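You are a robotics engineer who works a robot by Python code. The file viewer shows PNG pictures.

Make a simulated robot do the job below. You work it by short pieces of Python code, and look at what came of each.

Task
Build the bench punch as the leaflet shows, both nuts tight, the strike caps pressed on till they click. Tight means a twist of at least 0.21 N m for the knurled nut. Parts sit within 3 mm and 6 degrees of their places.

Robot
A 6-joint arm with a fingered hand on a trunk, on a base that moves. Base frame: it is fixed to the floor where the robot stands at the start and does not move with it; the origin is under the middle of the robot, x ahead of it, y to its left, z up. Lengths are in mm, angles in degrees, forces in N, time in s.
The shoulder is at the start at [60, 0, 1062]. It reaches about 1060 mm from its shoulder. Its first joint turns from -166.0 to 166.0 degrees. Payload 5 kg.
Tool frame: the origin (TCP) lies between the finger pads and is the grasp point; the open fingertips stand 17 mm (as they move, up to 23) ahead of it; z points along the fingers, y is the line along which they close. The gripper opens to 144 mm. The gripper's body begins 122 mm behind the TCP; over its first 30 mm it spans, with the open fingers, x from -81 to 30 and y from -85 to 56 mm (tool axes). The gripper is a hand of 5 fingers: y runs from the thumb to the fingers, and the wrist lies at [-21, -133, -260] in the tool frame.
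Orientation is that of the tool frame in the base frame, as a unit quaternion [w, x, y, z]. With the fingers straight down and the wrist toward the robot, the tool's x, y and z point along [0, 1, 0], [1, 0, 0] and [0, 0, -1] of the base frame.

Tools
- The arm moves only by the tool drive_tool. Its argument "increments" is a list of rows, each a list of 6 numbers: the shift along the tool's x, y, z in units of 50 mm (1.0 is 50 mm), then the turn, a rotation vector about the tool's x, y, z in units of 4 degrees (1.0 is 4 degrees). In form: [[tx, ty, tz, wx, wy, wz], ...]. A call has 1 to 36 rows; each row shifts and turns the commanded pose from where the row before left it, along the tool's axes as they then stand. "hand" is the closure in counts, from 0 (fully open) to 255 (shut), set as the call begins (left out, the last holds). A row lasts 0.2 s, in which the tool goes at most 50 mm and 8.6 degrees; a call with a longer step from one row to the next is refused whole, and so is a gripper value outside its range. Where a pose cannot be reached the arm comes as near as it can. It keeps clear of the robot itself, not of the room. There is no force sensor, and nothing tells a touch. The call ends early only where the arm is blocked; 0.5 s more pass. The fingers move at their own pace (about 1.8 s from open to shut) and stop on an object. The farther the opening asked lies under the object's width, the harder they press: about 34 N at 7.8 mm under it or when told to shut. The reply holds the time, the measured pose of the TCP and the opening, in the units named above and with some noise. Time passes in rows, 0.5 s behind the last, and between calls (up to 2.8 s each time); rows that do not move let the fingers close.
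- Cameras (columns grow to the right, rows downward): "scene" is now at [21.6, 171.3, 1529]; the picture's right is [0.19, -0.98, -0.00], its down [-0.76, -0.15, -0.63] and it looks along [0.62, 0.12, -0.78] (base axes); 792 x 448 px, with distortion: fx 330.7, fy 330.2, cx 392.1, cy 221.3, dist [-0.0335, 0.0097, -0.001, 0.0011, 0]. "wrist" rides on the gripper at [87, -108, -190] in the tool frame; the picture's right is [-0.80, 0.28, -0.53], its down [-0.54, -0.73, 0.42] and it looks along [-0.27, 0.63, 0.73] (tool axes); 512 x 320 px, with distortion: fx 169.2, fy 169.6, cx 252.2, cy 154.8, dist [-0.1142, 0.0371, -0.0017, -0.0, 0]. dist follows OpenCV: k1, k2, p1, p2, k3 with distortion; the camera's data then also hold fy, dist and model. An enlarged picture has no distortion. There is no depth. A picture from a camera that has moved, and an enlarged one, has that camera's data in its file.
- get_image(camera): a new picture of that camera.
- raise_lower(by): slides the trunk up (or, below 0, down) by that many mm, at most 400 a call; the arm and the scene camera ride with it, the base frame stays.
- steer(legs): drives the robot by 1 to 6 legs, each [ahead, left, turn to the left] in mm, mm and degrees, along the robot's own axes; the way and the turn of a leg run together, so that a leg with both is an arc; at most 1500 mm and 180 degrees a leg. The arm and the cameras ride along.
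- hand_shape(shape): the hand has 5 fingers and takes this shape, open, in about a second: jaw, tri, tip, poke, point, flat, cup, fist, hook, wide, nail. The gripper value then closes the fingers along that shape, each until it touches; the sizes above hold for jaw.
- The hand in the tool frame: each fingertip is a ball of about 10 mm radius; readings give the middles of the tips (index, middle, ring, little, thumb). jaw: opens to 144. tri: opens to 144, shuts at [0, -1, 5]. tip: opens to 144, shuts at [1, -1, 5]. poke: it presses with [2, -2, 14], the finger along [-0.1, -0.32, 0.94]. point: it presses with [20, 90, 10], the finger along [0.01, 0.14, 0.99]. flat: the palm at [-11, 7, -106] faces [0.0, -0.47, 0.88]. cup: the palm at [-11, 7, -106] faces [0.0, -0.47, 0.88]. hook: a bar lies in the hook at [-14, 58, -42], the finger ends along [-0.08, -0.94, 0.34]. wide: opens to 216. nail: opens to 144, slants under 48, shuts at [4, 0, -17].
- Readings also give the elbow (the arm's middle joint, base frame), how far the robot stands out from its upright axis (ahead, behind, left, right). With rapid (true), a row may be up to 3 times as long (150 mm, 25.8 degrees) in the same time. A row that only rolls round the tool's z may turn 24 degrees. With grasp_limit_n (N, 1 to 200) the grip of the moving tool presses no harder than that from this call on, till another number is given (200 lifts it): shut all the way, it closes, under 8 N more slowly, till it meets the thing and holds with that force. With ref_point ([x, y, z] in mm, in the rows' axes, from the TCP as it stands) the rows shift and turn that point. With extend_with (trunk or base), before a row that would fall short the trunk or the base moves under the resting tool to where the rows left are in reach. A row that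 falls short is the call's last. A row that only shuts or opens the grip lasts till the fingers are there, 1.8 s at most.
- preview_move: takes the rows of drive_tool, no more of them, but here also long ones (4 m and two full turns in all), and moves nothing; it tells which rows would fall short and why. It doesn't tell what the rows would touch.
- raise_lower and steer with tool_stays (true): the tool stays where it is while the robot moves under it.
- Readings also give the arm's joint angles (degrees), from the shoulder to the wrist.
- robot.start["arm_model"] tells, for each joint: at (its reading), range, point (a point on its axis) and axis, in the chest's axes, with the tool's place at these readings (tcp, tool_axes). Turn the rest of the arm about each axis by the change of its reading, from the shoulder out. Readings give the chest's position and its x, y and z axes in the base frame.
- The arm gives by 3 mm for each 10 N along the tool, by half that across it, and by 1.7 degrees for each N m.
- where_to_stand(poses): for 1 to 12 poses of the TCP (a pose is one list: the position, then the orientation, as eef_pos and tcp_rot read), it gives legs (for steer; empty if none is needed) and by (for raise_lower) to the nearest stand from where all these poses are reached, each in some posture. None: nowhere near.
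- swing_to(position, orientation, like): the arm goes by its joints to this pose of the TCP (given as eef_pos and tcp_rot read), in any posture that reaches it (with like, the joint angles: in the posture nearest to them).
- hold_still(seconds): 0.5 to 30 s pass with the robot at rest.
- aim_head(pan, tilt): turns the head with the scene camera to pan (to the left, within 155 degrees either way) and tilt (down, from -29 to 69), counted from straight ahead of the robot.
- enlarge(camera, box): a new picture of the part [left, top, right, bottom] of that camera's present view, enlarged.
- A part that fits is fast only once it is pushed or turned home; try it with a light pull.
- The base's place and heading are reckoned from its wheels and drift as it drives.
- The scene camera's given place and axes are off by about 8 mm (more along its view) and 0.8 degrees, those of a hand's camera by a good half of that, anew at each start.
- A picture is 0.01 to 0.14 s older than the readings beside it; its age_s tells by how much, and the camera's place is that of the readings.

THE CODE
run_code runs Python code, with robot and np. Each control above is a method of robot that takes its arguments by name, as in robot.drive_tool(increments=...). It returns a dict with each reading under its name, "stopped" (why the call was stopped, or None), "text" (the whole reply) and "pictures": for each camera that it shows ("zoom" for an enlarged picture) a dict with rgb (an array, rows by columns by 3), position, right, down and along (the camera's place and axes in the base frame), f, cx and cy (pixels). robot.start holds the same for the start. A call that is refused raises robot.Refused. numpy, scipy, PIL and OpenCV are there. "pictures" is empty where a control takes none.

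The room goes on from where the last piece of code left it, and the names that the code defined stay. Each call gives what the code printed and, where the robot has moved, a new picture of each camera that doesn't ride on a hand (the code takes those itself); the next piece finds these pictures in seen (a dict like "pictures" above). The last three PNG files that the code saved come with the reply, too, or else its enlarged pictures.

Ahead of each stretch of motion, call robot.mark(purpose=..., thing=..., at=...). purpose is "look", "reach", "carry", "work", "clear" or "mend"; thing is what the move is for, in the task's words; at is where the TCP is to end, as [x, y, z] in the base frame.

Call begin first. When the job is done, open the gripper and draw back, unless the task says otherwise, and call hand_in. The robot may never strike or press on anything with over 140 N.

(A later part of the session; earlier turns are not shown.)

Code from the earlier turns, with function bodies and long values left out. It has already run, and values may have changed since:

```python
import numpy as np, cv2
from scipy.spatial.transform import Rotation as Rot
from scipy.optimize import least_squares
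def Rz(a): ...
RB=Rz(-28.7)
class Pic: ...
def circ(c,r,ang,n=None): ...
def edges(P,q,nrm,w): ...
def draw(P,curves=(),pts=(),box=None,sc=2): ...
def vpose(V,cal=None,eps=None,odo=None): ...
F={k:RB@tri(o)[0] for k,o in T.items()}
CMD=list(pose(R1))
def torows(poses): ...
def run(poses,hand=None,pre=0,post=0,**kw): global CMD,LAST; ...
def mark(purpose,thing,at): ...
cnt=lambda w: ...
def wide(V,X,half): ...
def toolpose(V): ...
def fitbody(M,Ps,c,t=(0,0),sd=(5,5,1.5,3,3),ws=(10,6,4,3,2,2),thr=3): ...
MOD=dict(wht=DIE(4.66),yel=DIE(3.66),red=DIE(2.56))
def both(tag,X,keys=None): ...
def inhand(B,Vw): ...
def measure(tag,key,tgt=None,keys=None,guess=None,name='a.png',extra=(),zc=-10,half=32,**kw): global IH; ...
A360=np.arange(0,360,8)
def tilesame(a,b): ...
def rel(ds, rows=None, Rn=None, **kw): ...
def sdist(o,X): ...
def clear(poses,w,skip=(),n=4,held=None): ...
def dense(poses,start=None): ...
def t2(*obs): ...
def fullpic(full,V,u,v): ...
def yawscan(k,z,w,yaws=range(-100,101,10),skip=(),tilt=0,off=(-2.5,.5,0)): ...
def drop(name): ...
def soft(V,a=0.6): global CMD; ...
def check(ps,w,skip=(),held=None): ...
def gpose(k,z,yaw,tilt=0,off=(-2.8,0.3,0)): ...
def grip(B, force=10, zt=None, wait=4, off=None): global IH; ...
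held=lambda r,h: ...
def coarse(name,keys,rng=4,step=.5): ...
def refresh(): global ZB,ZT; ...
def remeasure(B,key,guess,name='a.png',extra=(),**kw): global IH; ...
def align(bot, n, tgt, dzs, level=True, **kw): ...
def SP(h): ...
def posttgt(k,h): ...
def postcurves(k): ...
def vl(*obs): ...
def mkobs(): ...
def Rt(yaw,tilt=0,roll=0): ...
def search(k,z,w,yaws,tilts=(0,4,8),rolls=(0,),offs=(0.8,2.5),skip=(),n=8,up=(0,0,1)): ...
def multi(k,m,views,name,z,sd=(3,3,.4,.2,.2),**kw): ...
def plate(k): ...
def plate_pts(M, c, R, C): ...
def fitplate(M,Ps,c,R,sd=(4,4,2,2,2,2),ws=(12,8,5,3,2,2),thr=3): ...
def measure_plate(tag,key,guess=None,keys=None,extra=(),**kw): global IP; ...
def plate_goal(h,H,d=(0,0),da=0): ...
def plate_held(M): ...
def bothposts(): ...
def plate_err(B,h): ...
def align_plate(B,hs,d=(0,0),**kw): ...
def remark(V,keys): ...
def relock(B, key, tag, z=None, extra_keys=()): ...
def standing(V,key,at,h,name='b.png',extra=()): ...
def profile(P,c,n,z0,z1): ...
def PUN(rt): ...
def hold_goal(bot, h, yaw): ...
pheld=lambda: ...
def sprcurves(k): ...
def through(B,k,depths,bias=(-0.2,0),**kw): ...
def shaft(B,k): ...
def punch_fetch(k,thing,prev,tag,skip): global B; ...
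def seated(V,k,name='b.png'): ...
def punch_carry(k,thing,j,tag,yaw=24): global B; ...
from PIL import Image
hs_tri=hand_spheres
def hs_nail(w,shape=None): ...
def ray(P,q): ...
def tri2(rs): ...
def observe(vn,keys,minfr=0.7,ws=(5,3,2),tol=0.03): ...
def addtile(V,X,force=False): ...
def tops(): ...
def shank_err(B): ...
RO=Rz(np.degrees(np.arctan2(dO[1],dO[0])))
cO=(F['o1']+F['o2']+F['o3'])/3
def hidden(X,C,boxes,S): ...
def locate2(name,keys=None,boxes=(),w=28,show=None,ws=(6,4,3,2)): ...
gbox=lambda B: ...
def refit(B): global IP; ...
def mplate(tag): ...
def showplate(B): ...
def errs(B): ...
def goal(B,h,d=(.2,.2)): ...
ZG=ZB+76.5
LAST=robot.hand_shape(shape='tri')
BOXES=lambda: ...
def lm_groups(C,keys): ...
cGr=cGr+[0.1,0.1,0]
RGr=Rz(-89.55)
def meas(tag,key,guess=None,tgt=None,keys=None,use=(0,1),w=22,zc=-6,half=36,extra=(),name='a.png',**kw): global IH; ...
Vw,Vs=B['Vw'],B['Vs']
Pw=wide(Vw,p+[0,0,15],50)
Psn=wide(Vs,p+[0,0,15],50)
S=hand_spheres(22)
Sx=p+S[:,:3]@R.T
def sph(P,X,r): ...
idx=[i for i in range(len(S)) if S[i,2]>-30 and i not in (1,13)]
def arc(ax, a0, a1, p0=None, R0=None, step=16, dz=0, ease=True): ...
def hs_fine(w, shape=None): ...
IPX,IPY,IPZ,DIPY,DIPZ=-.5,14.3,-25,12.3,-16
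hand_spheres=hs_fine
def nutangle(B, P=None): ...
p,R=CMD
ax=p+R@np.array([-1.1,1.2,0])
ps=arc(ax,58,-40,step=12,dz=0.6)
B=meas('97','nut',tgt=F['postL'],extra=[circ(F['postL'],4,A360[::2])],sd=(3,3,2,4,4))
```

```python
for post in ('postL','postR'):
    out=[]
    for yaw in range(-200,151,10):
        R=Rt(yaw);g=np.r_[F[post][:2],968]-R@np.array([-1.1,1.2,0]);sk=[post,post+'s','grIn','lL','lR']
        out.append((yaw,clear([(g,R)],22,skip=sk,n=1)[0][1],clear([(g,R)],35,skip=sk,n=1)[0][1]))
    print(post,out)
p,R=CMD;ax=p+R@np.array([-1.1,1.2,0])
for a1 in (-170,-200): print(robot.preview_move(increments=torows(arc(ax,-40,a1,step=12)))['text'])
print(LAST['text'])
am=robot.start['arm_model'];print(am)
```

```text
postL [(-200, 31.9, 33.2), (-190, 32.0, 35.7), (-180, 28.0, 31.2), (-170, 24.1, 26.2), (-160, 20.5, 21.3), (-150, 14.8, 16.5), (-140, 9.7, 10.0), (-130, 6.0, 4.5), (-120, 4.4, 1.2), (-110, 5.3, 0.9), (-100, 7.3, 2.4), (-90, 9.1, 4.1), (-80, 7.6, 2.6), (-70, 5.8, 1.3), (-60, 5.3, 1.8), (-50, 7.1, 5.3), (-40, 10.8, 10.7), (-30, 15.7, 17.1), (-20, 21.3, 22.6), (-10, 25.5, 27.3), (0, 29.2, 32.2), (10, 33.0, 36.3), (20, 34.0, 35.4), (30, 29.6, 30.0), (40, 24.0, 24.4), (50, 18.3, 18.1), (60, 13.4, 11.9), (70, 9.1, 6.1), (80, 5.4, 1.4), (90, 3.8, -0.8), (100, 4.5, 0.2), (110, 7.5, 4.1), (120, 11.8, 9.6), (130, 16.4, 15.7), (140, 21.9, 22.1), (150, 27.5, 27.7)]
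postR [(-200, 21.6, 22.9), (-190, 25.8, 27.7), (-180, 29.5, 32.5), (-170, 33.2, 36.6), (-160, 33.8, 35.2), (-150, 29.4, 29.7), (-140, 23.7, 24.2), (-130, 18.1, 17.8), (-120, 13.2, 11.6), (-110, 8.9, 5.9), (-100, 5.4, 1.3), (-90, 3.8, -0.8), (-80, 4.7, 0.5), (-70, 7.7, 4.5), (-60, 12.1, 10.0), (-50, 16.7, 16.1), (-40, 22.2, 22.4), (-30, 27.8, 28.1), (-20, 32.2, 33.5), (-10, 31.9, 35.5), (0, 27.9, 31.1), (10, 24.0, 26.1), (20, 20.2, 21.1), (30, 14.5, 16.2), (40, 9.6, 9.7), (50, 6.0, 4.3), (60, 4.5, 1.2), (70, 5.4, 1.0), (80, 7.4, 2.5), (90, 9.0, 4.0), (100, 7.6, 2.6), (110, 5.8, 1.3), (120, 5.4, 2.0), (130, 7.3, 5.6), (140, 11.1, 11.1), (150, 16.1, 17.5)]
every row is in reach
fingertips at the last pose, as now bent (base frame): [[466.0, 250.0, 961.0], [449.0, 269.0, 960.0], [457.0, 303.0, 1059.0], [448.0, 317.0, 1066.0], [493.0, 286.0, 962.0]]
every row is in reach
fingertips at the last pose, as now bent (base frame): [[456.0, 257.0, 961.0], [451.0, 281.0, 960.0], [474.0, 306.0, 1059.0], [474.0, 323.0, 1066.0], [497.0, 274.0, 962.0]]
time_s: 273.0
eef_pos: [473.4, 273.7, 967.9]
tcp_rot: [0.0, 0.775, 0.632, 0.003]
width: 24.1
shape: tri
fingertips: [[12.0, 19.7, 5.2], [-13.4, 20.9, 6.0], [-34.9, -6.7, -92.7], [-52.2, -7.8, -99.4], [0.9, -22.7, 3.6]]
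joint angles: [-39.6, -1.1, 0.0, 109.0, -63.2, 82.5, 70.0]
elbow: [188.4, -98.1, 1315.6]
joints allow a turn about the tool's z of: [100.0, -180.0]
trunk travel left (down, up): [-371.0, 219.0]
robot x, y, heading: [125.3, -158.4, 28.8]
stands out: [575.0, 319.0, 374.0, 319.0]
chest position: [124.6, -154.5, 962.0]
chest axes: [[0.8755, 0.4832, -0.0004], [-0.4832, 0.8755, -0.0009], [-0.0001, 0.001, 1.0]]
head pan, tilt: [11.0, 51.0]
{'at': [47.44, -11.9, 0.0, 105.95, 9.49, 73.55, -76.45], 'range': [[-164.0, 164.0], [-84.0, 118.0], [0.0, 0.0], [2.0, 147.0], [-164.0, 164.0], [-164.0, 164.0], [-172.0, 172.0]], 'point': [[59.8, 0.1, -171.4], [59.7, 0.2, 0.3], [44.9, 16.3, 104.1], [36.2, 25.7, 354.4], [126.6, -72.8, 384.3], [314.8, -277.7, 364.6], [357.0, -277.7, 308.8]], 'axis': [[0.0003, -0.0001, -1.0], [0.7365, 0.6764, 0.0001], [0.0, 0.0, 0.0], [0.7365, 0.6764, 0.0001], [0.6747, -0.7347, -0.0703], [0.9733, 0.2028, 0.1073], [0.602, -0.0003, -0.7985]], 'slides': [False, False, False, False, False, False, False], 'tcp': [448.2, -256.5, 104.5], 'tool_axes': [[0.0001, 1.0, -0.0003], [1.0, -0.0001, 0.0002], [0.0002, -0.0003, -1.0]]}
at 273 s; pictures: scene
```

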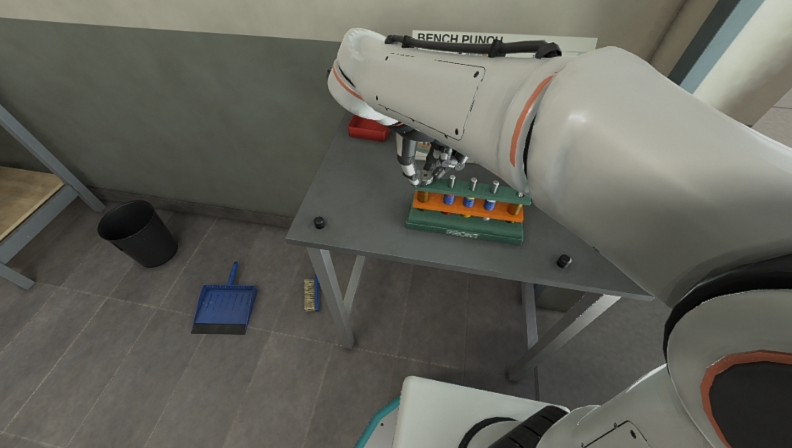

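```python
def fk(q,pts=False):
    Rr=np.eye(3);t=np.zeros(3);P=[]
    for a0,a,pt,axs in zip(am['at'],q,am['point'],am['axis']):
        pt=np.array(pt);P.append(Rr@pt+t)
        if np.linalg.norm(axs)<.5: continue
        Q=Rot.from_rotvec(np.radians(a-a0)*np.array(axs)/np.linalg.norm(axs)).as_matrix();t=t+Rr@(pt-Q@pt);Rr=Rr@Q
    Cc=np.array(LAST['chest position'] if 'chest position' in LAST else CH[0]);Ax=CH[1]
    w=lambda x:RB@(Cc+Ax@x)
    out=w(Rr@np.array(am['tcp'])+t),RB@Ax@Rr@np.array(am['tool_axes']).T
    return out+(np.array([w(x) for x in P]),) if pts else out
CH=(np.array([124.6,-154.5,962.0]),np.array([[0.8755,0.4832,-0.0004],[-0.4832,0.8755,-0.0009],[-0.0001,0.001,1.0]]).T)
q0=np.array(LAST['joint angles']);print(fk(q0)[0],CMD[0])
def ik(p,R,q):
    fr=[0,1,3,4,5,6]
    def f(x):
        qq=np.zeros(7);qq[fr]=x;a,b=fk(qq);return np.r_[a-p,300*Rot.from_matrix(b@R.T).as_rotvec()]
    s=least_squares(f,np.array(q)[fr]);qq=np.zeros(7);qq[fr]=s.x;return qq,np.linalg.norm(s.fun)
for post in ('postL','postR'):
    print(post)
    for rng in (range(-40,-201,-10),range(-40,151,10)):
        q=q0
        for yaw in rng:
            R=Rt(yaw);g=np.r_[F[post][:2],968];q,e=ik(g,R,q)
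            if yaw%20==0: P=fk(q,True)[2];print(yaw,np.round(q),round(e,1),'elbow',np.round(P[3]),'wrist',np.round(P[5]))
```

```text
[546.4   13.44 968.24] [546.23  12.47 965.7 ]
postL
-40 [-39.  -1.   0. 109. -63.  82.  69.] 0.0 elbow [ 120. -174. 1317.] wrist [ 432.   80. 1228.]
-60 [-40.   6.   0. 101. -67.  99.  78.] 0.0 elbow [ 154. -145. 1310.] wrist [ 462.  116. 1228.]
-80 [-39.  14.   0.  91. -70. 116.  84.] 0.0 elbow [ 188. -118. 1297.] wrist [ 503.  139. 1228.]
-100 [-37.  20.   0.  82. -74. 132.  88.] 0.0 elbow [ 222.  -99. 1280.] wrist [ 549.  146. 1228.]
-120 [-33.  26.   0.  74. -77. 148.  91.] 0.0 elbow [ 253.  -90. 1263.] wrist [ 595.  137. 1228.]
-140 [-29.  30.   0.  68. -81. 164.  94.] 0.0 elbow [ 278.  -90. 1249.] wrist [ 636.  113. 1228.]
-160 [-25.  32.   0.  65. -78. 172. 104.] 0.0 elbow [ 293. -100. 1242.] wrist [ 665.   77. 1228.]
-180 [-21.  31.   0.  67. -55. 159. 134.] 0.0 elbow [ 297. -116. 1245.] wrist [ 680.   32. 1228.]
-200 [-17.  28.   0.  71. -33. 142. 164.] 0.0 elbow [ 287. -136. 1256.] wrist [ 680.  -15. 1228.]
-40 [-39.  -1.   0. 109. -63.  82.  69.] 0.0 elbow [ 120. -174. 1317.] wrist [ 432.   80. 1228.]
-20 [-36.  -7.   0. 115. -55.  65.  55.] 0.0 elbow [  89. -199. 1318.] wrist [ 415.   37. 1228.]
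0 [-30. -12.   0. 120. -39.  49.  32.] 0.0 elbow [  66. -212. 1316.] wrist [ 414.  -10. 1228.]
20 [-23. -13.   0. 120. -13.  41.  -6.] 0.0 elbow [  58. -210. 1316.] wrist [ 429.  -55. 1228.]
40 [-16. -10.   0. 118.  11.  46. -49.] 0.0 elbow [  72. -201. 1317.] wrist [ 459.  -91. 1228.]
60 [-11.  -5.   0. 113.  19.  60. -83.] 0.0 elbow [ 104. -193. 1318.] wrist [ 499. -115. 1228.]
80 [  -9.    2.    0.  105.   18.   76. -107.] 0.0 elbow [ 147. -186. 1314.] wrist [ 545. -124. 1228.]
100 [  -9.   10.    0.   96.   10.   93. -128.] 0.0 elbow [ 191. -179. 1304.] wrist [ 591. -116. 1228.]
120 [ -10.   17.    0.   87.   -1.  110. -149.] 0.0 elbow [ 232. -169. 1290.] wrist [ 632.  -94. 1228.]
140 [ -13.   23.    0.   78.  -15.  126. -171.] 0.0 elbow [ 265. -154. 1272.] wrist [ 663.  -58. 1228.]
postR
-40 [-14. -15.   0. 122. -54.  64.  54.] 0.0 elbow [  43. -208. 1314.] wrist [ 434. -110. 1228.]
-60 [-18.  -8.   0. 116. -62.  81.  69.] 0.0 elbow [  82. -199. 1318.] wrist [ 464.  -74. 1228.]
-80 [-19.  -1.   0. 109. -67.  97.  78.] 0.0 elbow [ 125. -184. 1317.] wrist [ 505.  -51. 1228.]
-100 [-18.   6.   0. 101. -69. 113.  85.] 0.0 elbow [ 168. -171. 1310.] wrist [ 552.  -44. 1228.]
-120 [-16.  13.   0.  92. -71. 127.  91.] 0.0 elbow [ 207. -163. 1298.] wrist [ 598.  -53. 1228.]
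-140 [-12.  18.   0.  85. -72. 141.  97.] 0.0 elbow [ 239. -163. 1286.] wrist [ 638.  -77. 1228.]
-160 [ -8.  22.   0.  80. -71. 152. 104.] 0.0 elbow [ 262. -171. 1275.] wrist [ 667. -113. 1228.]
-180 [ -3.  24.   0.  77. -64. 156. 117.] 0.0 elbow [ 274. -183. 1270.] wrist [ 683. -158. 1228.]
-200 [  1.  24.   0.  78. -50. 150. 138.] 0.0 elbow [ 272. -198. 1271.] wrist [ 682. -205. 1228.]
-40 [-14. -15.   0. 122. -54.  64.  54.] 0.0 elbow [  43. -208. 1314.] wrist [ 434. -110. 1228.]
-20 [ -7. -19.   0. 126. -37.  49.  28.] 0.0 elbow [  16. -205. 1309.] wrist [ 417. -153. 1228.]
0 [  1. -20.   0. 126. -10.  42. -13.] 0.0 elbow [  12. -193. 1308.] wrist [ 416. -200. 1228.]
20 [  9. -17.   0. 124.  13.  49. -56.] 0.0 elbow [  33. -185. 1312.] wrist [ 431. -245. 1228.]
40 [ 13. -11.   0. 118.  20.  63. -88.] 0.0 elbow [  69. -189. 1317.] wrist [ 461. -281. 1228.]
60 [  15.   -3.    0.  111.   17.   79. -112.] 0.0 elbow [ 113. -200. 1318.] wrist [ 501. -305. 1228.]
80 [  15.    4.    0.  103.    9.   95. -133.] 0.0 elbow [ 157. -211. 1312.] wrist [ 547. -314. 1228.]
100 [  13.   11.    0.   95.   -2.  110. -153.] 0.0 elbow [ 198. -218. 1302.] wrist [ 593. -306. 1228.]
120 [  10.   17.    0.   87.  -15.  125. -174.] 0.0 elbow [ 232. -217. 1290.] wrist [ 634. -284. 1228.]
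140 [   6.   21.    0.   81.  -32.  139. -197.] 0.0 elbow [ 258. -210. 1278.] wrist [ 665. -248. 1228.]
at 273 s; pictures: none, as the robot has not moved
```

```python
PIV=np.array([-1.1,1.2,0])
def yawof(R): return np.degrees(np.arctan2(R[1,1],R[0,1]))
def stroke(a0,a1,dz=0,step=12,post=1,**kw):
    p,R=CMD;ps=arc(p+R@PIV,a0,a1,step=step,dz=dz);mark('work','knurled nut',ps[-1][0]);return run(ps,post=post,**kw)
def swingback(post,a0,a1,z,step=20,w=36):
    p,R=CMD;ax0=p+R@PIV;N=int(np.ceil(abs(a1-a0)/step+1.2));wt=np.ones(N);wt[0]=.45;wt[-2:]=(.7,.3)
    s=np.r_[0,np.cumsum(wt)/wt.sum(),1];ps=[];zt=996.
    for i,x in enumerate(s):
        Q=Rz((a1-a0)*x)@R;Q=Rot.from_rotvec(x*Rot.from_matrix(Rt(a1)@(Rz(a1-a0)@R).T).as_rotvec()).as_matrix()@Q
        c=(1-x)*ax0[:2]+x*F[post][:2];h=[p[2]+12,zt-5][i] if i<2 else {len(s)-3:zt-4,len(s)-2:z+10,len(s)-1:z}.get(i,zt)
        ps.append((np.r_[c,h]-Q@PIV,Q))
    print(len(ps),clear(dense(ps),w,skip=[post,post+'s','lL','lR'],n=2),robot.preview_move(increments=torows(ps))['text'].split('\n')[0])
    mark('reach','knurled nut',ps[-1][0]);return run(ps,hand=cnt(w),pre=2,post=2)
stroke(-40,-135,dz=0.3)
B=meas('98','nut',tgt=F['postL'],extra=[circ(F['postL'],4,A360[::2])],sd=(3,3,2,4,4));print('corner',nutangle(B))
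```

```text
t 275.2 tcp [547.01  10.85 966.8 ] yaw -135.0 err [-1.06 -0.08  0.8 ] [ 0.1  -0.47 -0.11] width 23.3 stopped None q [-30.6, 29.1, 0.0, 69.6, -79.4, 159.3, 94.4]
   tips [[12.2, 19.3, 5.0], [-13.4, 20.9, 6.0], [-34.9, -6.7, -92.7], [-52.2, -7.8, -99.4], [0.9, -22.7, 3.6]]
W98 eps [ 0.52  2.31  0.44 -0.09 -0.03  0.46] 18 groups, inliers 0.55
S98 eps [ 0.64  0.31 -0.31 -0.01  0.04 -0.03] 18 groups, inliers 0.24
tool [549.31  11.32 967.73] vs cmd [1.24 0.4  1.74] | top [547.09  11.05 967.75] tilt [-0.06 -0.07] inl [0.54, 0.61] sd [0.02 0.02 0.03 0.22 0.33] | in hand [-1.4   1.76 -0.03]
bottom - target [ -0.14  -0.06 -10.4 ]  top - target [-0.16 -0.08  5.6 ]
corner [(np.float64(11.1), np.float64(0.05)), (np.float64(8.5), np.float64(0.04))]
at 275 s; pictures: scene, a.png
```

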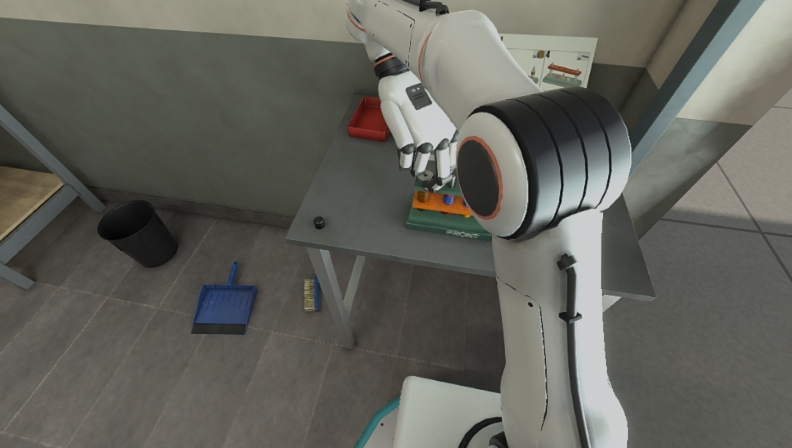

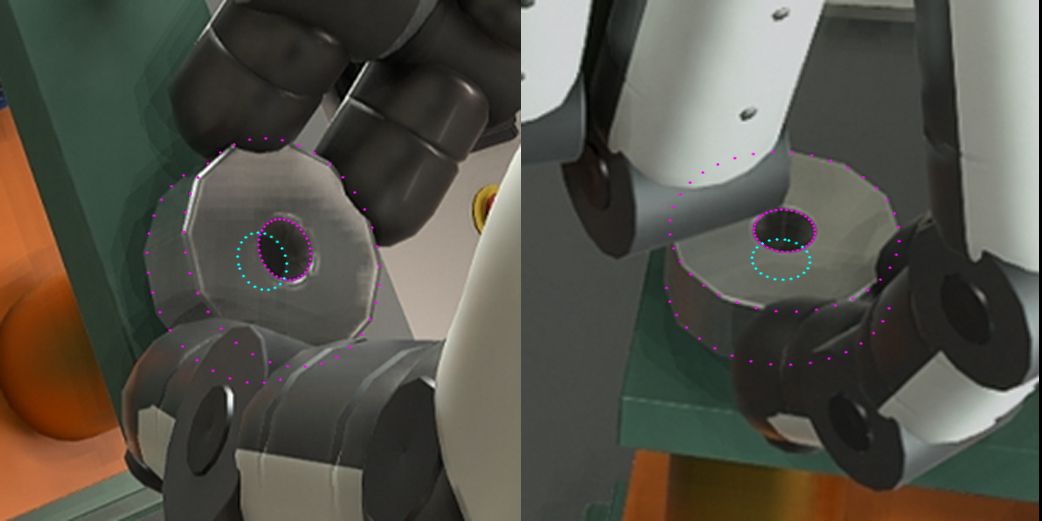

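```python
soft(B['Vw'],0.5)
swingback('postL',-135,128,968.8)
def nut_on(tag,post,z,w=36):
    B=meas(tag,'nut',guess=np.r_[F[post][:2],z],tgt=F[post],w=w,extra=[circ(F[post],4,A360[::2])],sd=(1,1,2,.3,.3))
    b=fitbody(MOD['nut'],[B['Ps'][1]],np.r_[F[post][:2]+[.2,-.05],B['c'][2]],sd=(.02,1,3,.05,.05));print('height from scene alone %.2f'%(b['c'][2]-ZG-16),b['inl'],'corner',nutangle(B));return B
B=nut_on('99','postL',967.3)
```

```text
17 [('grIn', 3.7), ('P1', 7.5)] every row is in reach
Traceback (most recent call last):
  File "code171", line 3, in <module>
    swingback('postL',-135,128,968.8)
    ~~~~~~~~~^^^^^^^^^^^^^^^^^^^^^^^^
  File "code170", line 14, in swingback
    mark('reach','knurled nut',ps[-1][0]);return run(ps,hand=cnt(w),pre=2,post=2)
                                                 ~~~^^^^^^^^^^^^^^^^^^^^^^^^^^^^^
  File "code22", line 44, in run
    r=robot.drive_tool(increments=rows,**kw);LAST=r
Refused: row 4 steps farther than a row can; nothing moved
at 275 s; pictures: scene
```

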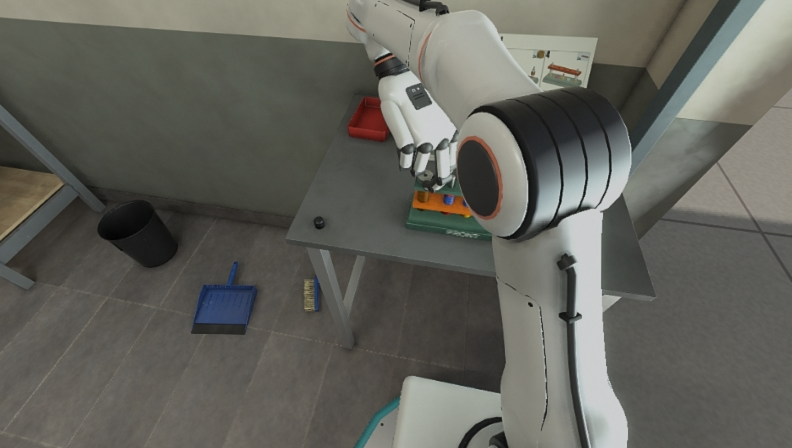

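```python
def swingback(post,a0,a1,z,step=20,w=36):
    p,R=CMD;zt=996.;sg=np.sign(a1-a0);Re=Rt(a1);pe=np.r_[F[post][:2],z]-Re@PIV
    roll=lambda Q,a:Q@Rz(-a)
    ps=[(np.r_[p[:2],p[2]+12],R),(np.r_[p[:2],zt-5],roll(R,5*sg)),(np.r_[F[post][:2],zt],roll(R,13*sg))]
    d=(a1-a0)-26*sg;N=int(np.ceil(abs(d)/step+.4));wt=np.ones(N);wt[0]=wt[-1]=.8;Q=ps[-1][1]
    ps+=[(ps[-1][0],roll(Q,d*x)) for x in np.cumsum(wt)/wt.sum()]
    ps+=[(np.r_[pe[:2],zt-5],roll(Re,-5*sg)),(pe+[0,0,10],roll(Re,-1*sg)),(pe+[0,0,2.5],Re),(pe,Re)]
    print(len(ps),clear(dense(ps),w,skip=[post,post+'s','lL','lR'],n=2),robot.preview_move(increments=torows(ps))['text'].split('\n')[0])
    mark('reach','knurled nut',ps[-1][0]);return run(ps,hand=cnt(w),pre=2,post=1)
def nut_on(tag,post,z,w=36):
    B=meas(tag,'nut',guess=np.r_[F[post][:2],z],tgt=F[post],w=w,extra=[circ(F[post],4,A360[::2])],sd=(1,1,2,.3,.3))
    b=fitbody(MOD['nut'],[B['Ps'][1]],np.r_[F[post][:2]+[.2,-.05],B['c'][2]],sd=(.02,1,3,.05,.05));print('height from scene alone %.2f'%(b['c'][2]-ZG-16),b['inl'],'corner',nutangle(B));return B
swingback('postL',-135,128,968.8)
B=nut_on('99','postL',967.3)
```

```text
20 [('grIn', 3.7), ('P1', 7.5)] every row is in reach
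t 281.8 tcp [544.65  11.11 967.7 ] yaw 127.7 err [-2.47  1.6  -1.1 ] [ 0.02 -0.23 -0.27] width 36.6 stopped None q [-11.6, 18.8, 0.0, 84.4, -5.4, 115.1, -156.9]
   tips [[12.0, 28.3, 4.6], [-12.5, 28.4, 5.8], [-35.0, -10.4, -79.7], [-50.9, -11.9, -88.2], [0.1, -29.2, 4.5]]
W99 eps [-0.54 -1.03  0.89 -0.04 -0.2  -0.11] 17 groups, inliers 0.52
S99 eps [ 0.5   0.19  0.1   0.    0.05 -0.03] 18 groups, inliers 0.64
tool [547.31   9.44 967.79] vs cmd [ 0.19 -0.07 -1.01] | top [547.1   11.05 967.88] tilt [-0.06  0.13] inl [0.59, 0.8] sd [0.03 0.03 0.04 0.17 0.17] | in hand [-0.83  1.4  -0.09]
bottom - target [ -0.13  -0.12 -10.27]  top - target [-0.14 -0.08  5.73]
height from scene alone 2.76 [0.81] corner [(np.float64(6.5), np.float64(0.1)), (np.float64(6.6), np.float64(0.09))]
at 282 s; pictures: scene, a.png
```

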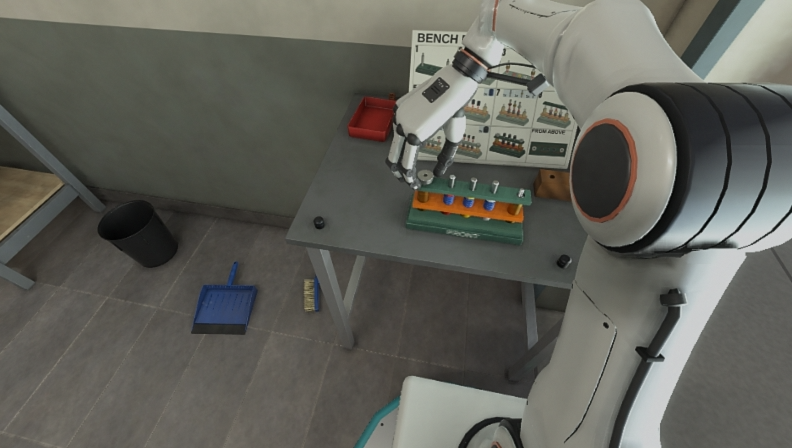

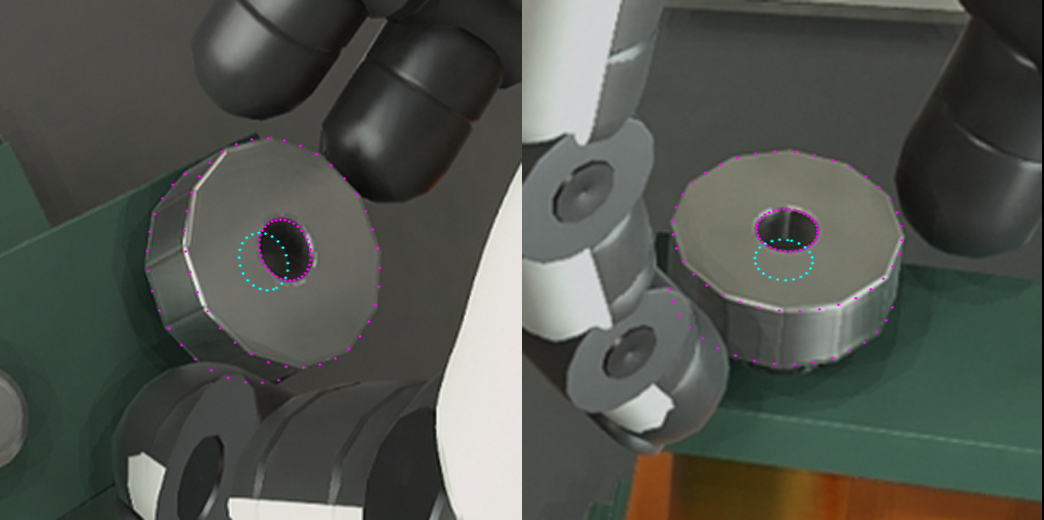

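```python
def stroke2(a0,a1,dz0=-1.2,dz=-1.0,pre=3,force=10,shift=(0,0,0),step=12.5):
    p,R=CMD;p=p+shift;ax=p+R@PIV;am_=a0-40
    ps=[(p,R)]*pre+arc(ax,a0,am_,p,R,step=8.3,dz=dz0,ease=False)
    ps+=arc(ax,am_,a1+8,*ps[-1],step=step,dz=dz,ease=False);ps+=arc(ax,a1+8,a1,*ps[-1],ease=False)
    mark('work','knurled nut',ps[-1][0]);return run(ps,post=1,hand=255,grasp_limit_n=force)
stroke2(128,-135,shift=(0,0,0.3))
B=meas('100','nut',guess=np.r_[F['postL'][:2],966.6],tgt=F['postL'],extra=[circ(F['postL'],4,A360[::2])],sd=(1,1,2,.3,.3));print('corner',nutangle(B),'expected',(6.5-263)%30)
```

```text
t 288.2 tcp [547.87  12.2  966.7 ] yaw -135.3 err [-1.01  1.   -0.2 ] [ 0.02 -0.16 -0.25] width 23.6 stopped None q [-30.5, 29.3, 0.0, 69.4, -80.0, 159.9, 93.9]
   tips [[13.7, 18.3, 5.1], [-13.3, 20.6, 5.9], [-35.5, -6.3, -92.4], [-53.6, -7.6, -100.2], [0.4, -22.4, 4.4]]
W100 eps [ 0.07  0.22 -0.91 -0.11 -0.08  0.03] 18 groups, inliers 0.54
S100 eps [ 0.99  0.96 -0.72 -0.03  0.06 -0.05] 18 groups, inliers 0.24
tool [549.51  10.98 967.47] vs cmd [ 0.64 -0.22  0.57] | top [547.08  11.28 966.7 ] tilt [-0.15 -0.05] inl [0.56, 0.6] sd [0.03 0.02 0.03 0.17 0.22] | in hand [-1.93  1.51  0.76]
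bottom - target [ -0.12   0.16 -11.46]  top - target [-0.16  0.15  4.54]
corner [(np.float64(23.5), np.float64(0.06)), (np.float64(20.7), np.float64(0.07))] expected 13.5
at 288 s; pictures: scene, a.png
```

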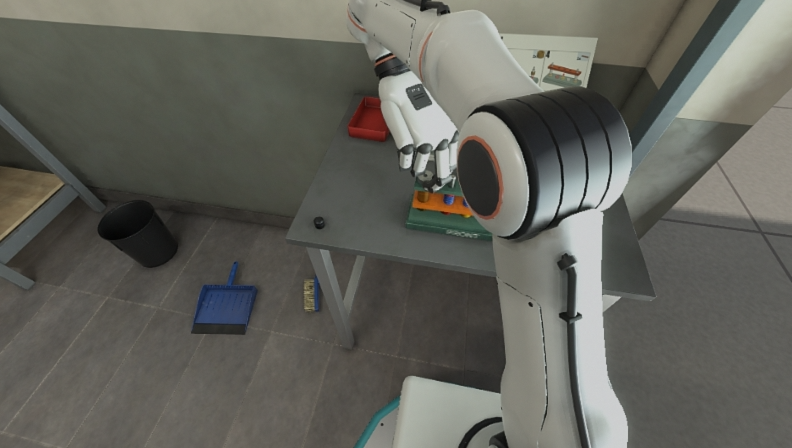

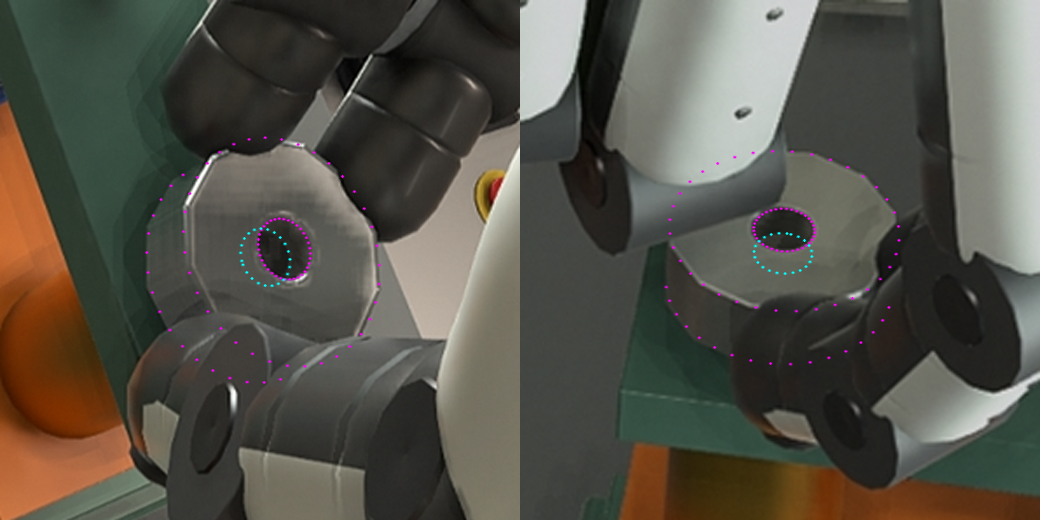

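```python
swingback('postL',-135,128,968.8)
B=nut_on('101','postL',966.6)
```

```text
20 [('grIn', 3.7), ('P1', 7.6)] every row is in reach
t 294.3 tcp [545.79   9.23 967.2 ] yaw 128.0 err [-1.33 -0.27 -1.6 ] [ 0.15 -0.45  0.04] width 38.2 stopped None q [-11.6, 18.8, 0.0, 84.4, -5.5, 115.3, -157.3]
   tips [[12.5, 27.9, 4.1], [-13.4, 28.6, 6.4], [-34.8, -10.6, -78.3], [-52.0, -12.2, -88.1], [-0.2, -28.8, 3.8]]
W101 eps [-0.28  0.21 -0.51 -0.04 -0.23 -0.02] 17 groups, inliers 0.48
S101 eps [ 0.62  1.01  0.42 -0.04  0.08 -0.07] 18 groups, inliers 0.58
tool [546.79   9.08 967.98] vs cmd [-0.33 -0.43 -0.82] | top [547.11  11.14 966.99] tilt [-0.02  0.13] inl [0.63, 0.77] sd [0.03 0.03 0.04 0.17 0.17] | in hand [-1.51  1.44  1.  ]
bottom - target [ -0.14  -0.03 -11.16]  top - target [-0.14  0.01  4.84]
height from scene alone 1.87 [0.78] corner [(np.float64(22.5), np.float64(0.09)), (np.float64(22.2), np.float64(0.1))]
at 294 s; pictures: scene, a.png
```

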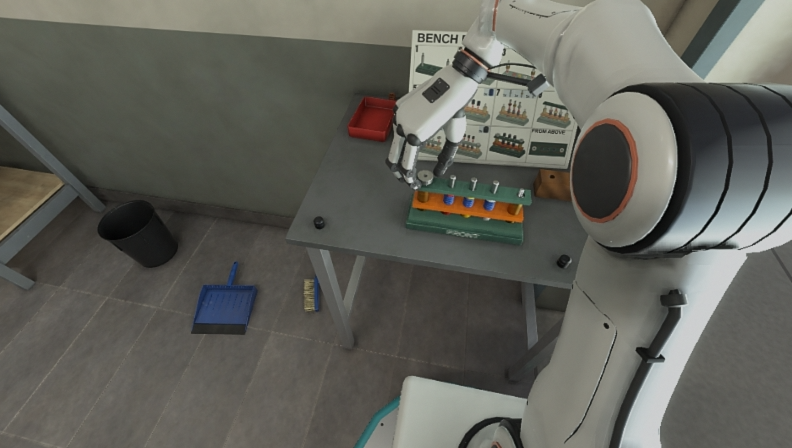

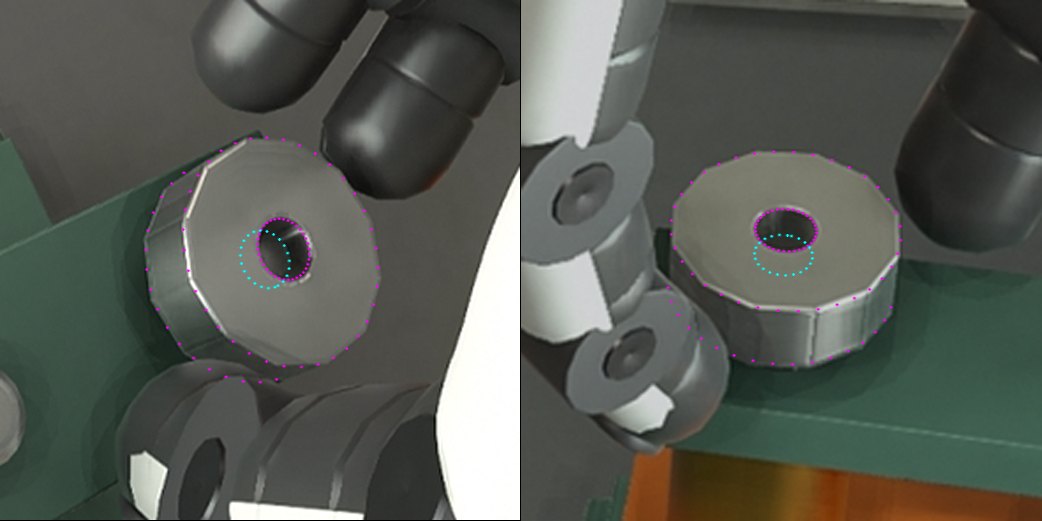

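```python
stroke2(128,-135,shift=CMD[1]@np.array([-.3,0,0])+[0,0,-.3],pre=4,dz=-.8)
B=meas('102','nut',guess=np.r_[F['postL'][:2],966.0],tgt=F['postL'],extra=[circ(F['postL'],4,A360[::2])],sd=(1,1,2,.3,.3));print('corner',nutangle(B),'expected',(22.4-263)%30)
```

```text
t 301.0 tcp [546.5   11.58 966.4 ] yaw -135.0 err [-2.61  0.19 -0.1 ] [ 0.    0.   -0.03] width 19.3 stopped None q [-30.6, 29.3, 0.0, 69.6, -79.8, 159.6, 94.0]
   tips [[13.4, 19.9, 5.6], [-12.1, 20.2, 6.1], [-34.6, -6.8, -93.2], [-51.2, -7.9, -100.3], [0.8, -22.4, 3.9]]
W102 eps [-0.16  0.56 -0.08 -0.12 -0.04 -0.06] 18 groups, inliers 0.54
S102 eps [ 1.22  1.09 -1.03 -0.02  0.04 -0.04] 18 groups, inliers 0.23
tool [548.89  11.46 966.66] vs cmd [-0.22  0.07  0.16] | top [546.97  11.38 965.8 ] tilt [-0.17 -0.12] inl [0.51, 0.67] sd [0.02 0.02 0.03 0.16 0.21] | in hand [-1.31  1.41  0.86]
bottom - target [ -0.23   0.29 -12.36]  top - target [-0.28  0.25  3.64]
corner [(np.float64(4.3), np.float64(0.05)), (np.float64(17.2), np.float64(0.02))] expected 29.400000000000006
at 301 s; pictures: scene, a.png
```

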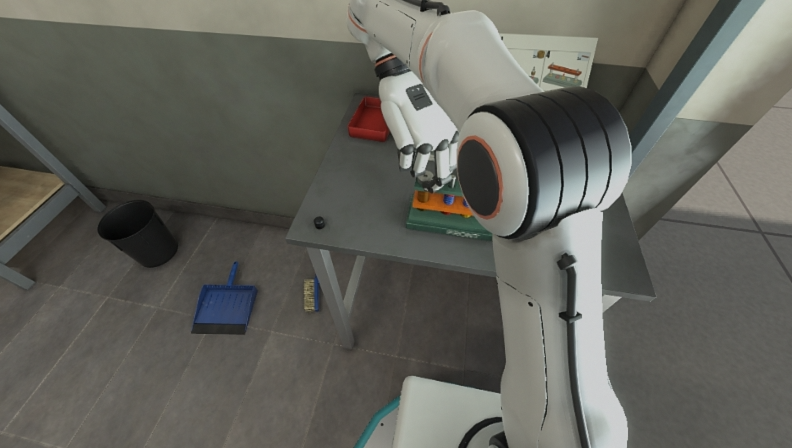

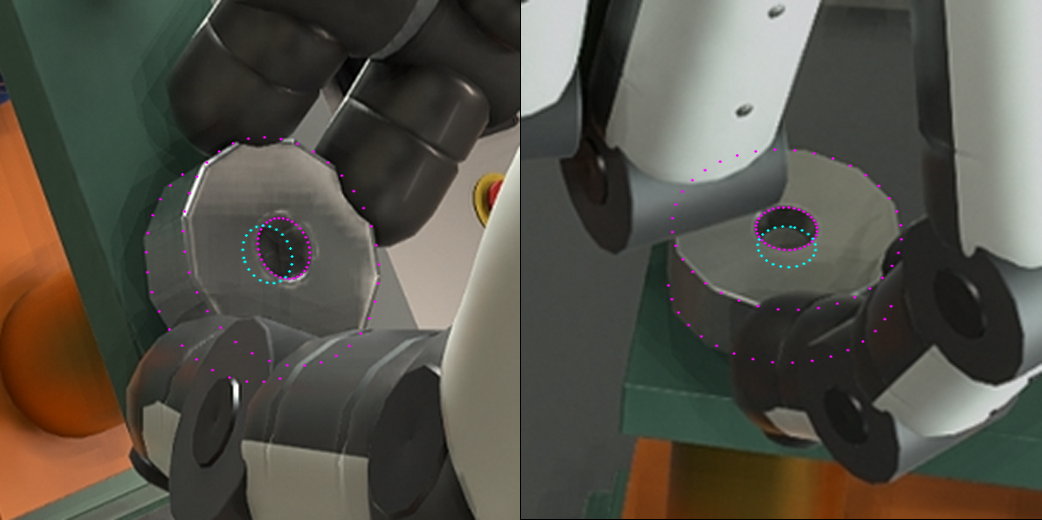

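```python
swingback('postL',-135,128,968.3)
B=nut_on('103','postL',965.8)
```

```text
20 [('grIn', 3.3), ('P1', 7.3)] every row is in reach
t 307.1 tcp [545.59   9.91 966.2 ] yaw 127.9 err [-1.53  0.41 -2.1 ] [ 0.22  0.13 -0.11] width 35.5 stopped None q [-11.4, 19.1, 0.0, 84.2, -5.6, 115.8, -157.5]
   tips [[13.1, 27.7, 6.3], [-12.0, 28.3, 5.8], [-34.8, -10.6, -78.8], [-51.6, -11.9, -87.6], [-0.6, -29.9, 3.7]]
W103 eps [-1.97 -0.22  0.63 -0.05 -0.16 -0.14] 15 groups, inliers 0.43
S103 eps [ 0.5   1.4   0.54 -0.07  0.09 -0.1 ] 18 groups, inliers 0.58
tool [547.22   8.57 968.18] vs cmd [ 0.1  -0.94 -0.12] | top [547.37  11.27 965.78] tilt [-0.09 -0.02] inl [0.53, 0.67] sd [0.03 0.03 0.04 0.18 0.19] | in hand [-1.76  2.04  2.41]
bottom - target [  0.15   0.14 -12.37]  top - target [0.12 0.14 3.63]
height from scene alone 0.80 [0.75] corner [(np.float64(29.9), np.float64(0.1)), (np.float64(29.6), np.float64(0.11))]
at 307 s; pictures: scene, a.png
```

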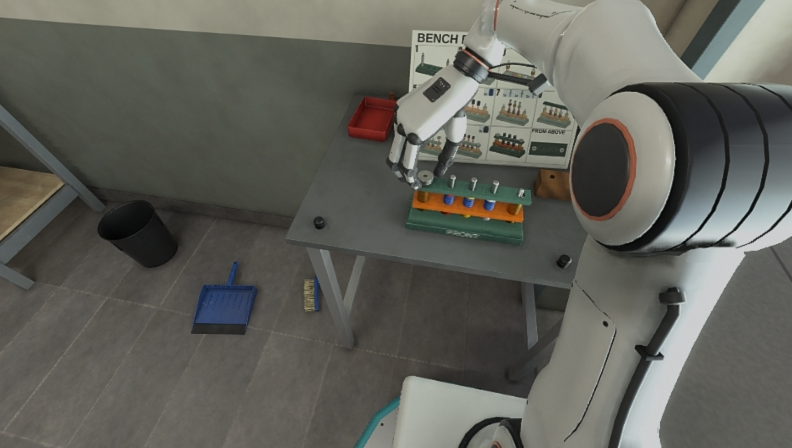

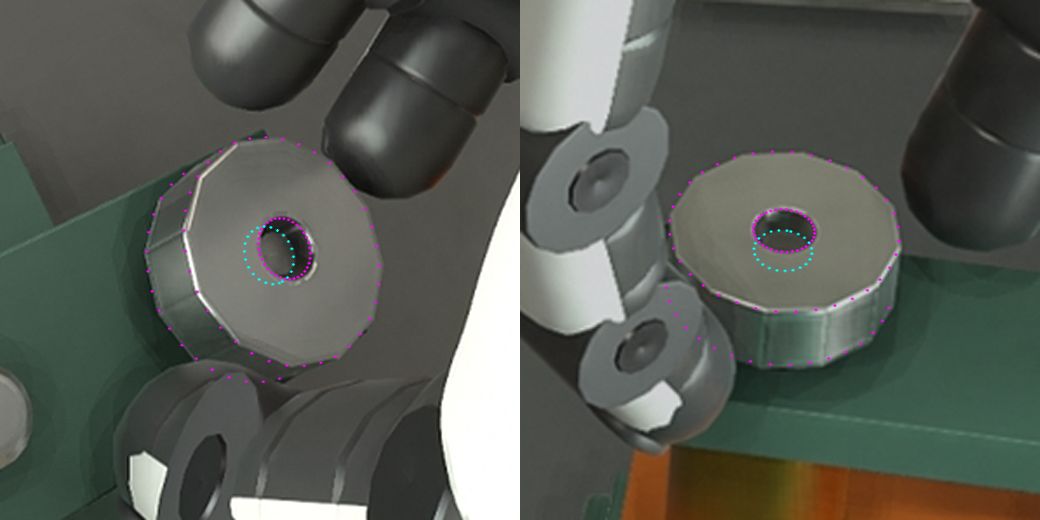

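```python
def corner(B):
    c=nutangle(B);z=sum(w*w*np.exp(12j*np.radians(a)) for a,w in c);return np.degrees(np.angle(z))/12%30,c
def basecheck(V):
    for x in (-90,-35,35,90): addtile(V,cO+RO[:,0]*x-[0,0,4],True)
    Ps=[Pic(t,*vpose(V)) for t in V['tiles'][-4:]];b=fitplate(MOD['gr'],Ps,cGr,RGr,sd=(3,3,.02,.02,.02,3));return (b['c']-cGr).round(2),round(np.degrees(np.arctan2(b['R'][1,0],b['R'][0,0])),2),b['inl']
CN=29.7;YW=128
stroke2(128,-22,shift=CMD[1]@np.array([-.5,.5,0])+[0,0,-.3],pre=4,dz0=-.9,dz=-.4)
B=meas('104','nut',guess=np.r_[F['postL'][:2],965.3],tgt=F['postL'],extra=[circ(F['postL'],4,A360[::2])],sd=(1,1,2,.3,.3));print('corner',corner(B),'expected',(CN-150)%30,basecheck(B['Vs']))
```

```text
t 312.3 tcp [545.94  13.26 967.8 ] yaw -22.2 err [-0.7  -0.04  1.1 ] [ 0.26 -0.39 -0.21] width 21.0 stopped None q [-36.7, -7.2, 0.0, 115.4, -56.2, 66.5, 58.3]
   tips [[12.8, 20.3, 6.4], [-11.9, 23.0, 5.8], [-36.6, -6.4, -93.5], [-52.1, -7.8, -99.9], [0.9, -21.9, 4.3]]
W104 eps [ 0.2   0.37 -2.12  0.   -0.08 -0.1 ] 5 groups, inliers 0.43
S104 eps [ 0.7   1.45  0.55 -0.06  0.1  -0.11] 18 groups, inliers 0.57
tool [544.95  13.94 966.24] vs cmd [-1.68  0.63 -0.46] | top [546.88  11.65 965.23] tilt [0.07 0.17] inl [0.66, 0.23] sd [0.04 0.05 0.07 0.22 0.2 ] | in hand [-1.4   2.64  1.02]
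bottom - target [ -0.39   0.47 -12.92]  top - target [-0.37  0.52  3.08]
corner (np.float64(0.4565843279405593), [(np.float64(0.4), np.float64(0.09)), (np.float64(6.6), np.float64(0.01))]) expected 29.700000000000003 (array([-0.37, -0.84, -0.  ]), np.float64(-89.37), [(323, 0.58), (432, 0.57), (489, 0.61), (395, 0.59)])
at 312 s; pictures: scene, a.png
```

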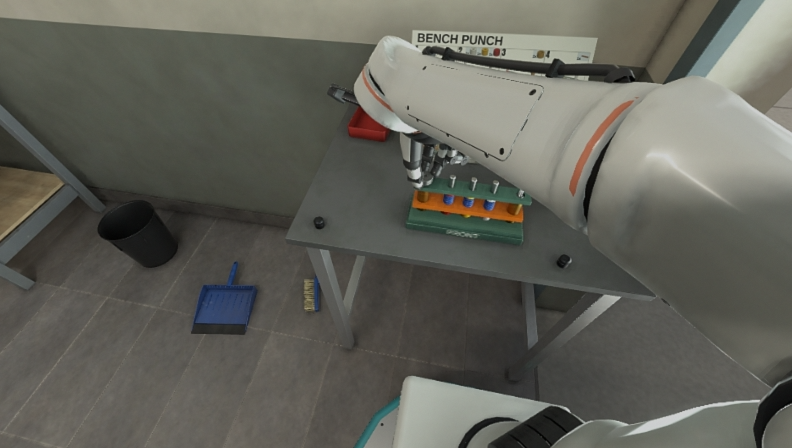

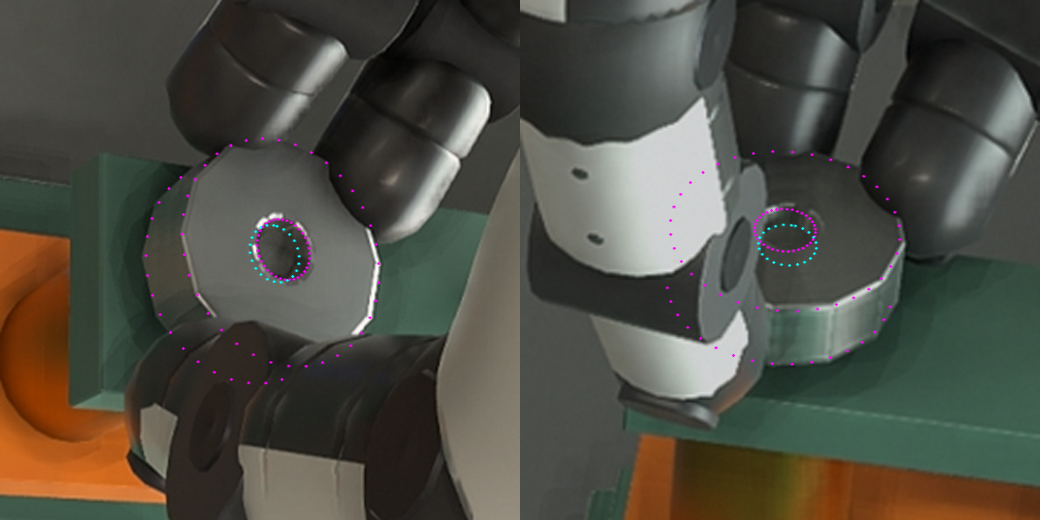

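```python
cGr=cGr+[-0.3,-0.7,0];RGr=Rz(-89.37)
def lagcheck(tag,post,z):
    B=meas(tag,'nut',guess=np.r_[F[post][:2],z],tgt=F[post],extra=[circ(F[post],4,A360[::2])],sd=(1,1,2,.3,.3))
    c=nutangle(B);yw=yawof(toolpose(B['Vw'])[1]);B['rel']=(c[0][0]-yw)%30;print('  corner',c,'yaw %.1f'%yw,'corner in hand %.1f'%B['rel'],'base shift by cameras',B['Vs']['eps'][3:]);return B
rel0=(0.4+22.2)%30;YW=-22;T=105
for i in range(4):
    stroke(YW,YW-26,dz=-.1,step=9.5);YW-=26
    B=lagcheck(str(T),'postL',965.1);T+=1;lag=(B['rel']-rel0+8)%30-8;print('  LAG %.1f'%lag)
    if lag>3 or abs(B['Vw']['eps'][5])>.4: break
```

```text
t 313.6 tcp [545.86  12.5  966.5 ] yaw -48.2 err [-1.48 -0.96 -0.1 ] [ 0.25 -0.2  -0.24] width 20.9 stopped None q [-40.2, 1.9, 0.0, 105.8, -64.8, 89.2, 73.9]
   tips [[12.6, 21.0, 5.9], [-12.3, 20.7, 6.8], [-36.6, -6.4, -93.5], [-52.1, -7.8, -99.9], [1.5, -22.5, 4.0]]
W105 eps [ 0.24 -0.07  0.41 -0.02 -0.02  0.02] 7 groups, inliers 0.31
S105 eps [ 0.05  1.44 -0.07 -0.06  0.03 -0.1 ] 18 groups, inliers 0.63
tool [546.79  13.85 966.83] vs cmd [-0.56  0.39  0.23] | top [547.35  11.06 965.13] tilt [-0.06 -0.05] inl [0.45, 0.64] sd [0.03 0.03 0.04 0.19 0.19] | in hand [-1.45  2.45  1.7 ]
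bottom - target [  0.12  -0.06 -13.02]  top - target [ 0.1  -0.07  2.98]
  corner [(np.float64(1.1), np.float64(0.08)), (np.float64(2.9), np.float64(0.08))] yaw -48.3 corner in hand 19.4 base shift by cameras [-0.06  0.03 -0.1 ]
  LAG -3.2
t 314.7 tcp [548.1   13.67 966.7 ] yaw -73.3 err [0.04 0.38 0.2 ] [-0.37 -0.19  0.69] width 20.9 stopped None q [-40.1, 11.6, 0.0, 94.1, -69.9, 110.8, 82.3]
   tips [[12.0, 20.1, 6.7], [-12.5, 22.2, 5.0], [-36.6, -6.4, -93.5], [-52.1, -7.8, -99.9], [-0.4, -23.6, 4.5]]
W106 eps [ 0.21 -0.   -0.38 -0.02 -0.04  0.1 ] 6 groups, inliers 0.52
S106 eps [ 0.85  0.62  0.32 -0.05  0.07 -0.02] 18 groups, inliers 0.45
tool [549.5   14.56 968.05] vs cmd [1.44 1.27 1.55] | top [547.22  10.99 965.52] tilt [-0.1 -0.1] inl [0.33, 0.67] sd [0.03 0.03 0.04 0.18 0.2 ] | in hand [-3.22  2.73  2.55]
bottom - target [ -0.    -0.11 -12.63]  top - target [-0.03 -0.14  3.37]
  corner [(np.float64(14.4), np.float64(0.03)), (np.float64(14.0), np.float64(0.11))] yaw -73.3 corner in hand 27.7 base shift by cameras [-0.05  0.07 -0.02]
  LAG 5.1
at 315 s; pictures: scene, a.png
```

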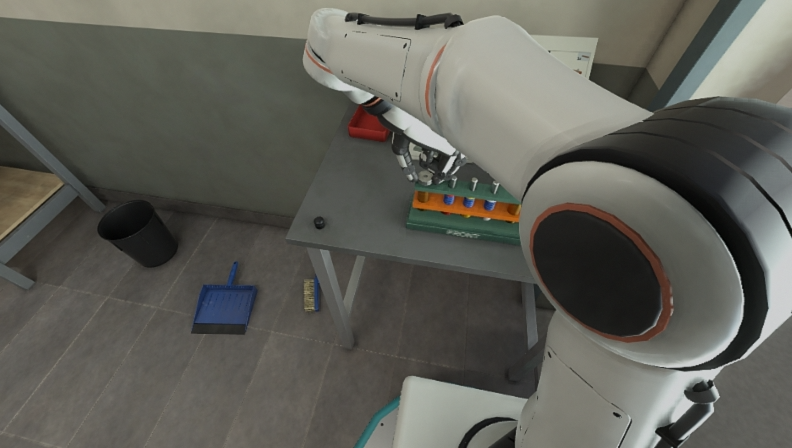

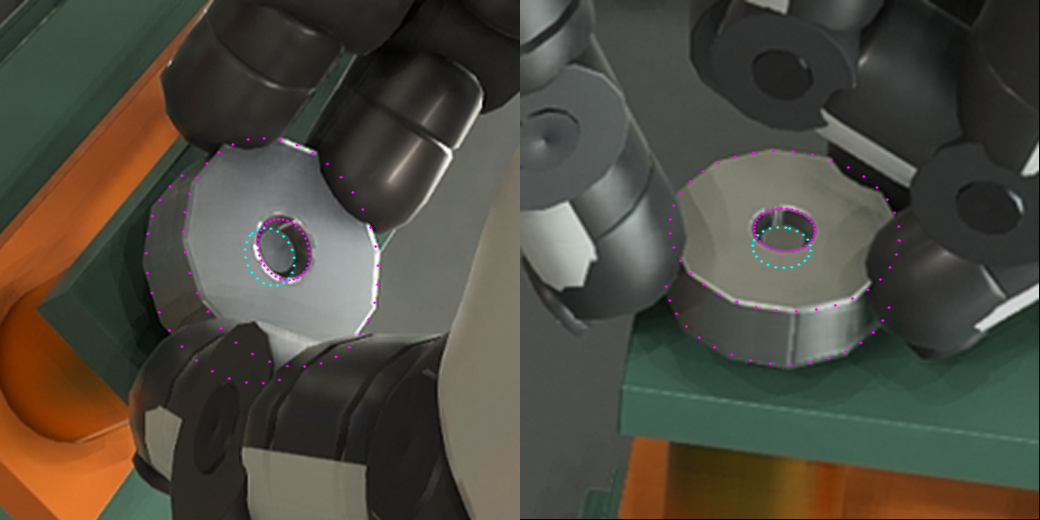

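```python
soft(B['Vw'],0.0)
stroke(YW,YW-18,dz=0,step=5,pre=2,hand=255,grasp_limit_n=16);YW-=18
B=lagcheck(str(T),'postL',965.1);T+=1
print(basecheck(B['Vs']))
```

```text
t 316.3 tcp [548.95  12.52 966.3 ] yaw -92.2 err [ 0.48 -0.48 -0.2 ] [ 0.05 -0.25 -0.21] width 21.0 stopped None q [-38.0, 18.0, 0.0, 85.6, -72.3, 125.7, 86.8]
   tips [[12.4, 19.2, 5.5], [-12.1, 21.2, 6.1], [-36.6, -6.4, -93.5], [-52.1, -7.8, -99.9], [2.1, -22.3, 4.2]]
W107 eps [ 0.51  0.1  -0.81  0.02  0.2   0.55] 16 groups, inliers 0.48
S107 eps [ 0.09  0.6  -0.33 -0.01  0.02 -0.07] 18 groups, inliers 0.40
tool [550.49  12.58 967.37] vs cmd [ 2.02 -0.41  0.87] | top [547.37  10.1  964.55] tilt [-0.11  0.14] inl [0.52, 0.16] sd [0.03 0.04 0.06 0.21 0.22] | in hand [-3.05  2.56  2.83]
bottom - target [  0.16  -1.07 -13.6 ]  top - target [ 0.13 -1.03  2.4 ]
  corner [(np.float64(0.2), np.float64(0.06)), (np.float64(20.8), np.float64(0.08))] yaw -91.5 corner in hand 1.7 base shift by cameras [-0.01  0.02 -0.07]
(array([-0.08, -0.26,  0.  ]), np.float64(-89.41), [(279, 0.68), (280, 0.65), (249, 0.68), (167, 0.56)])
at 316 s; pictures: scene, a.png
```

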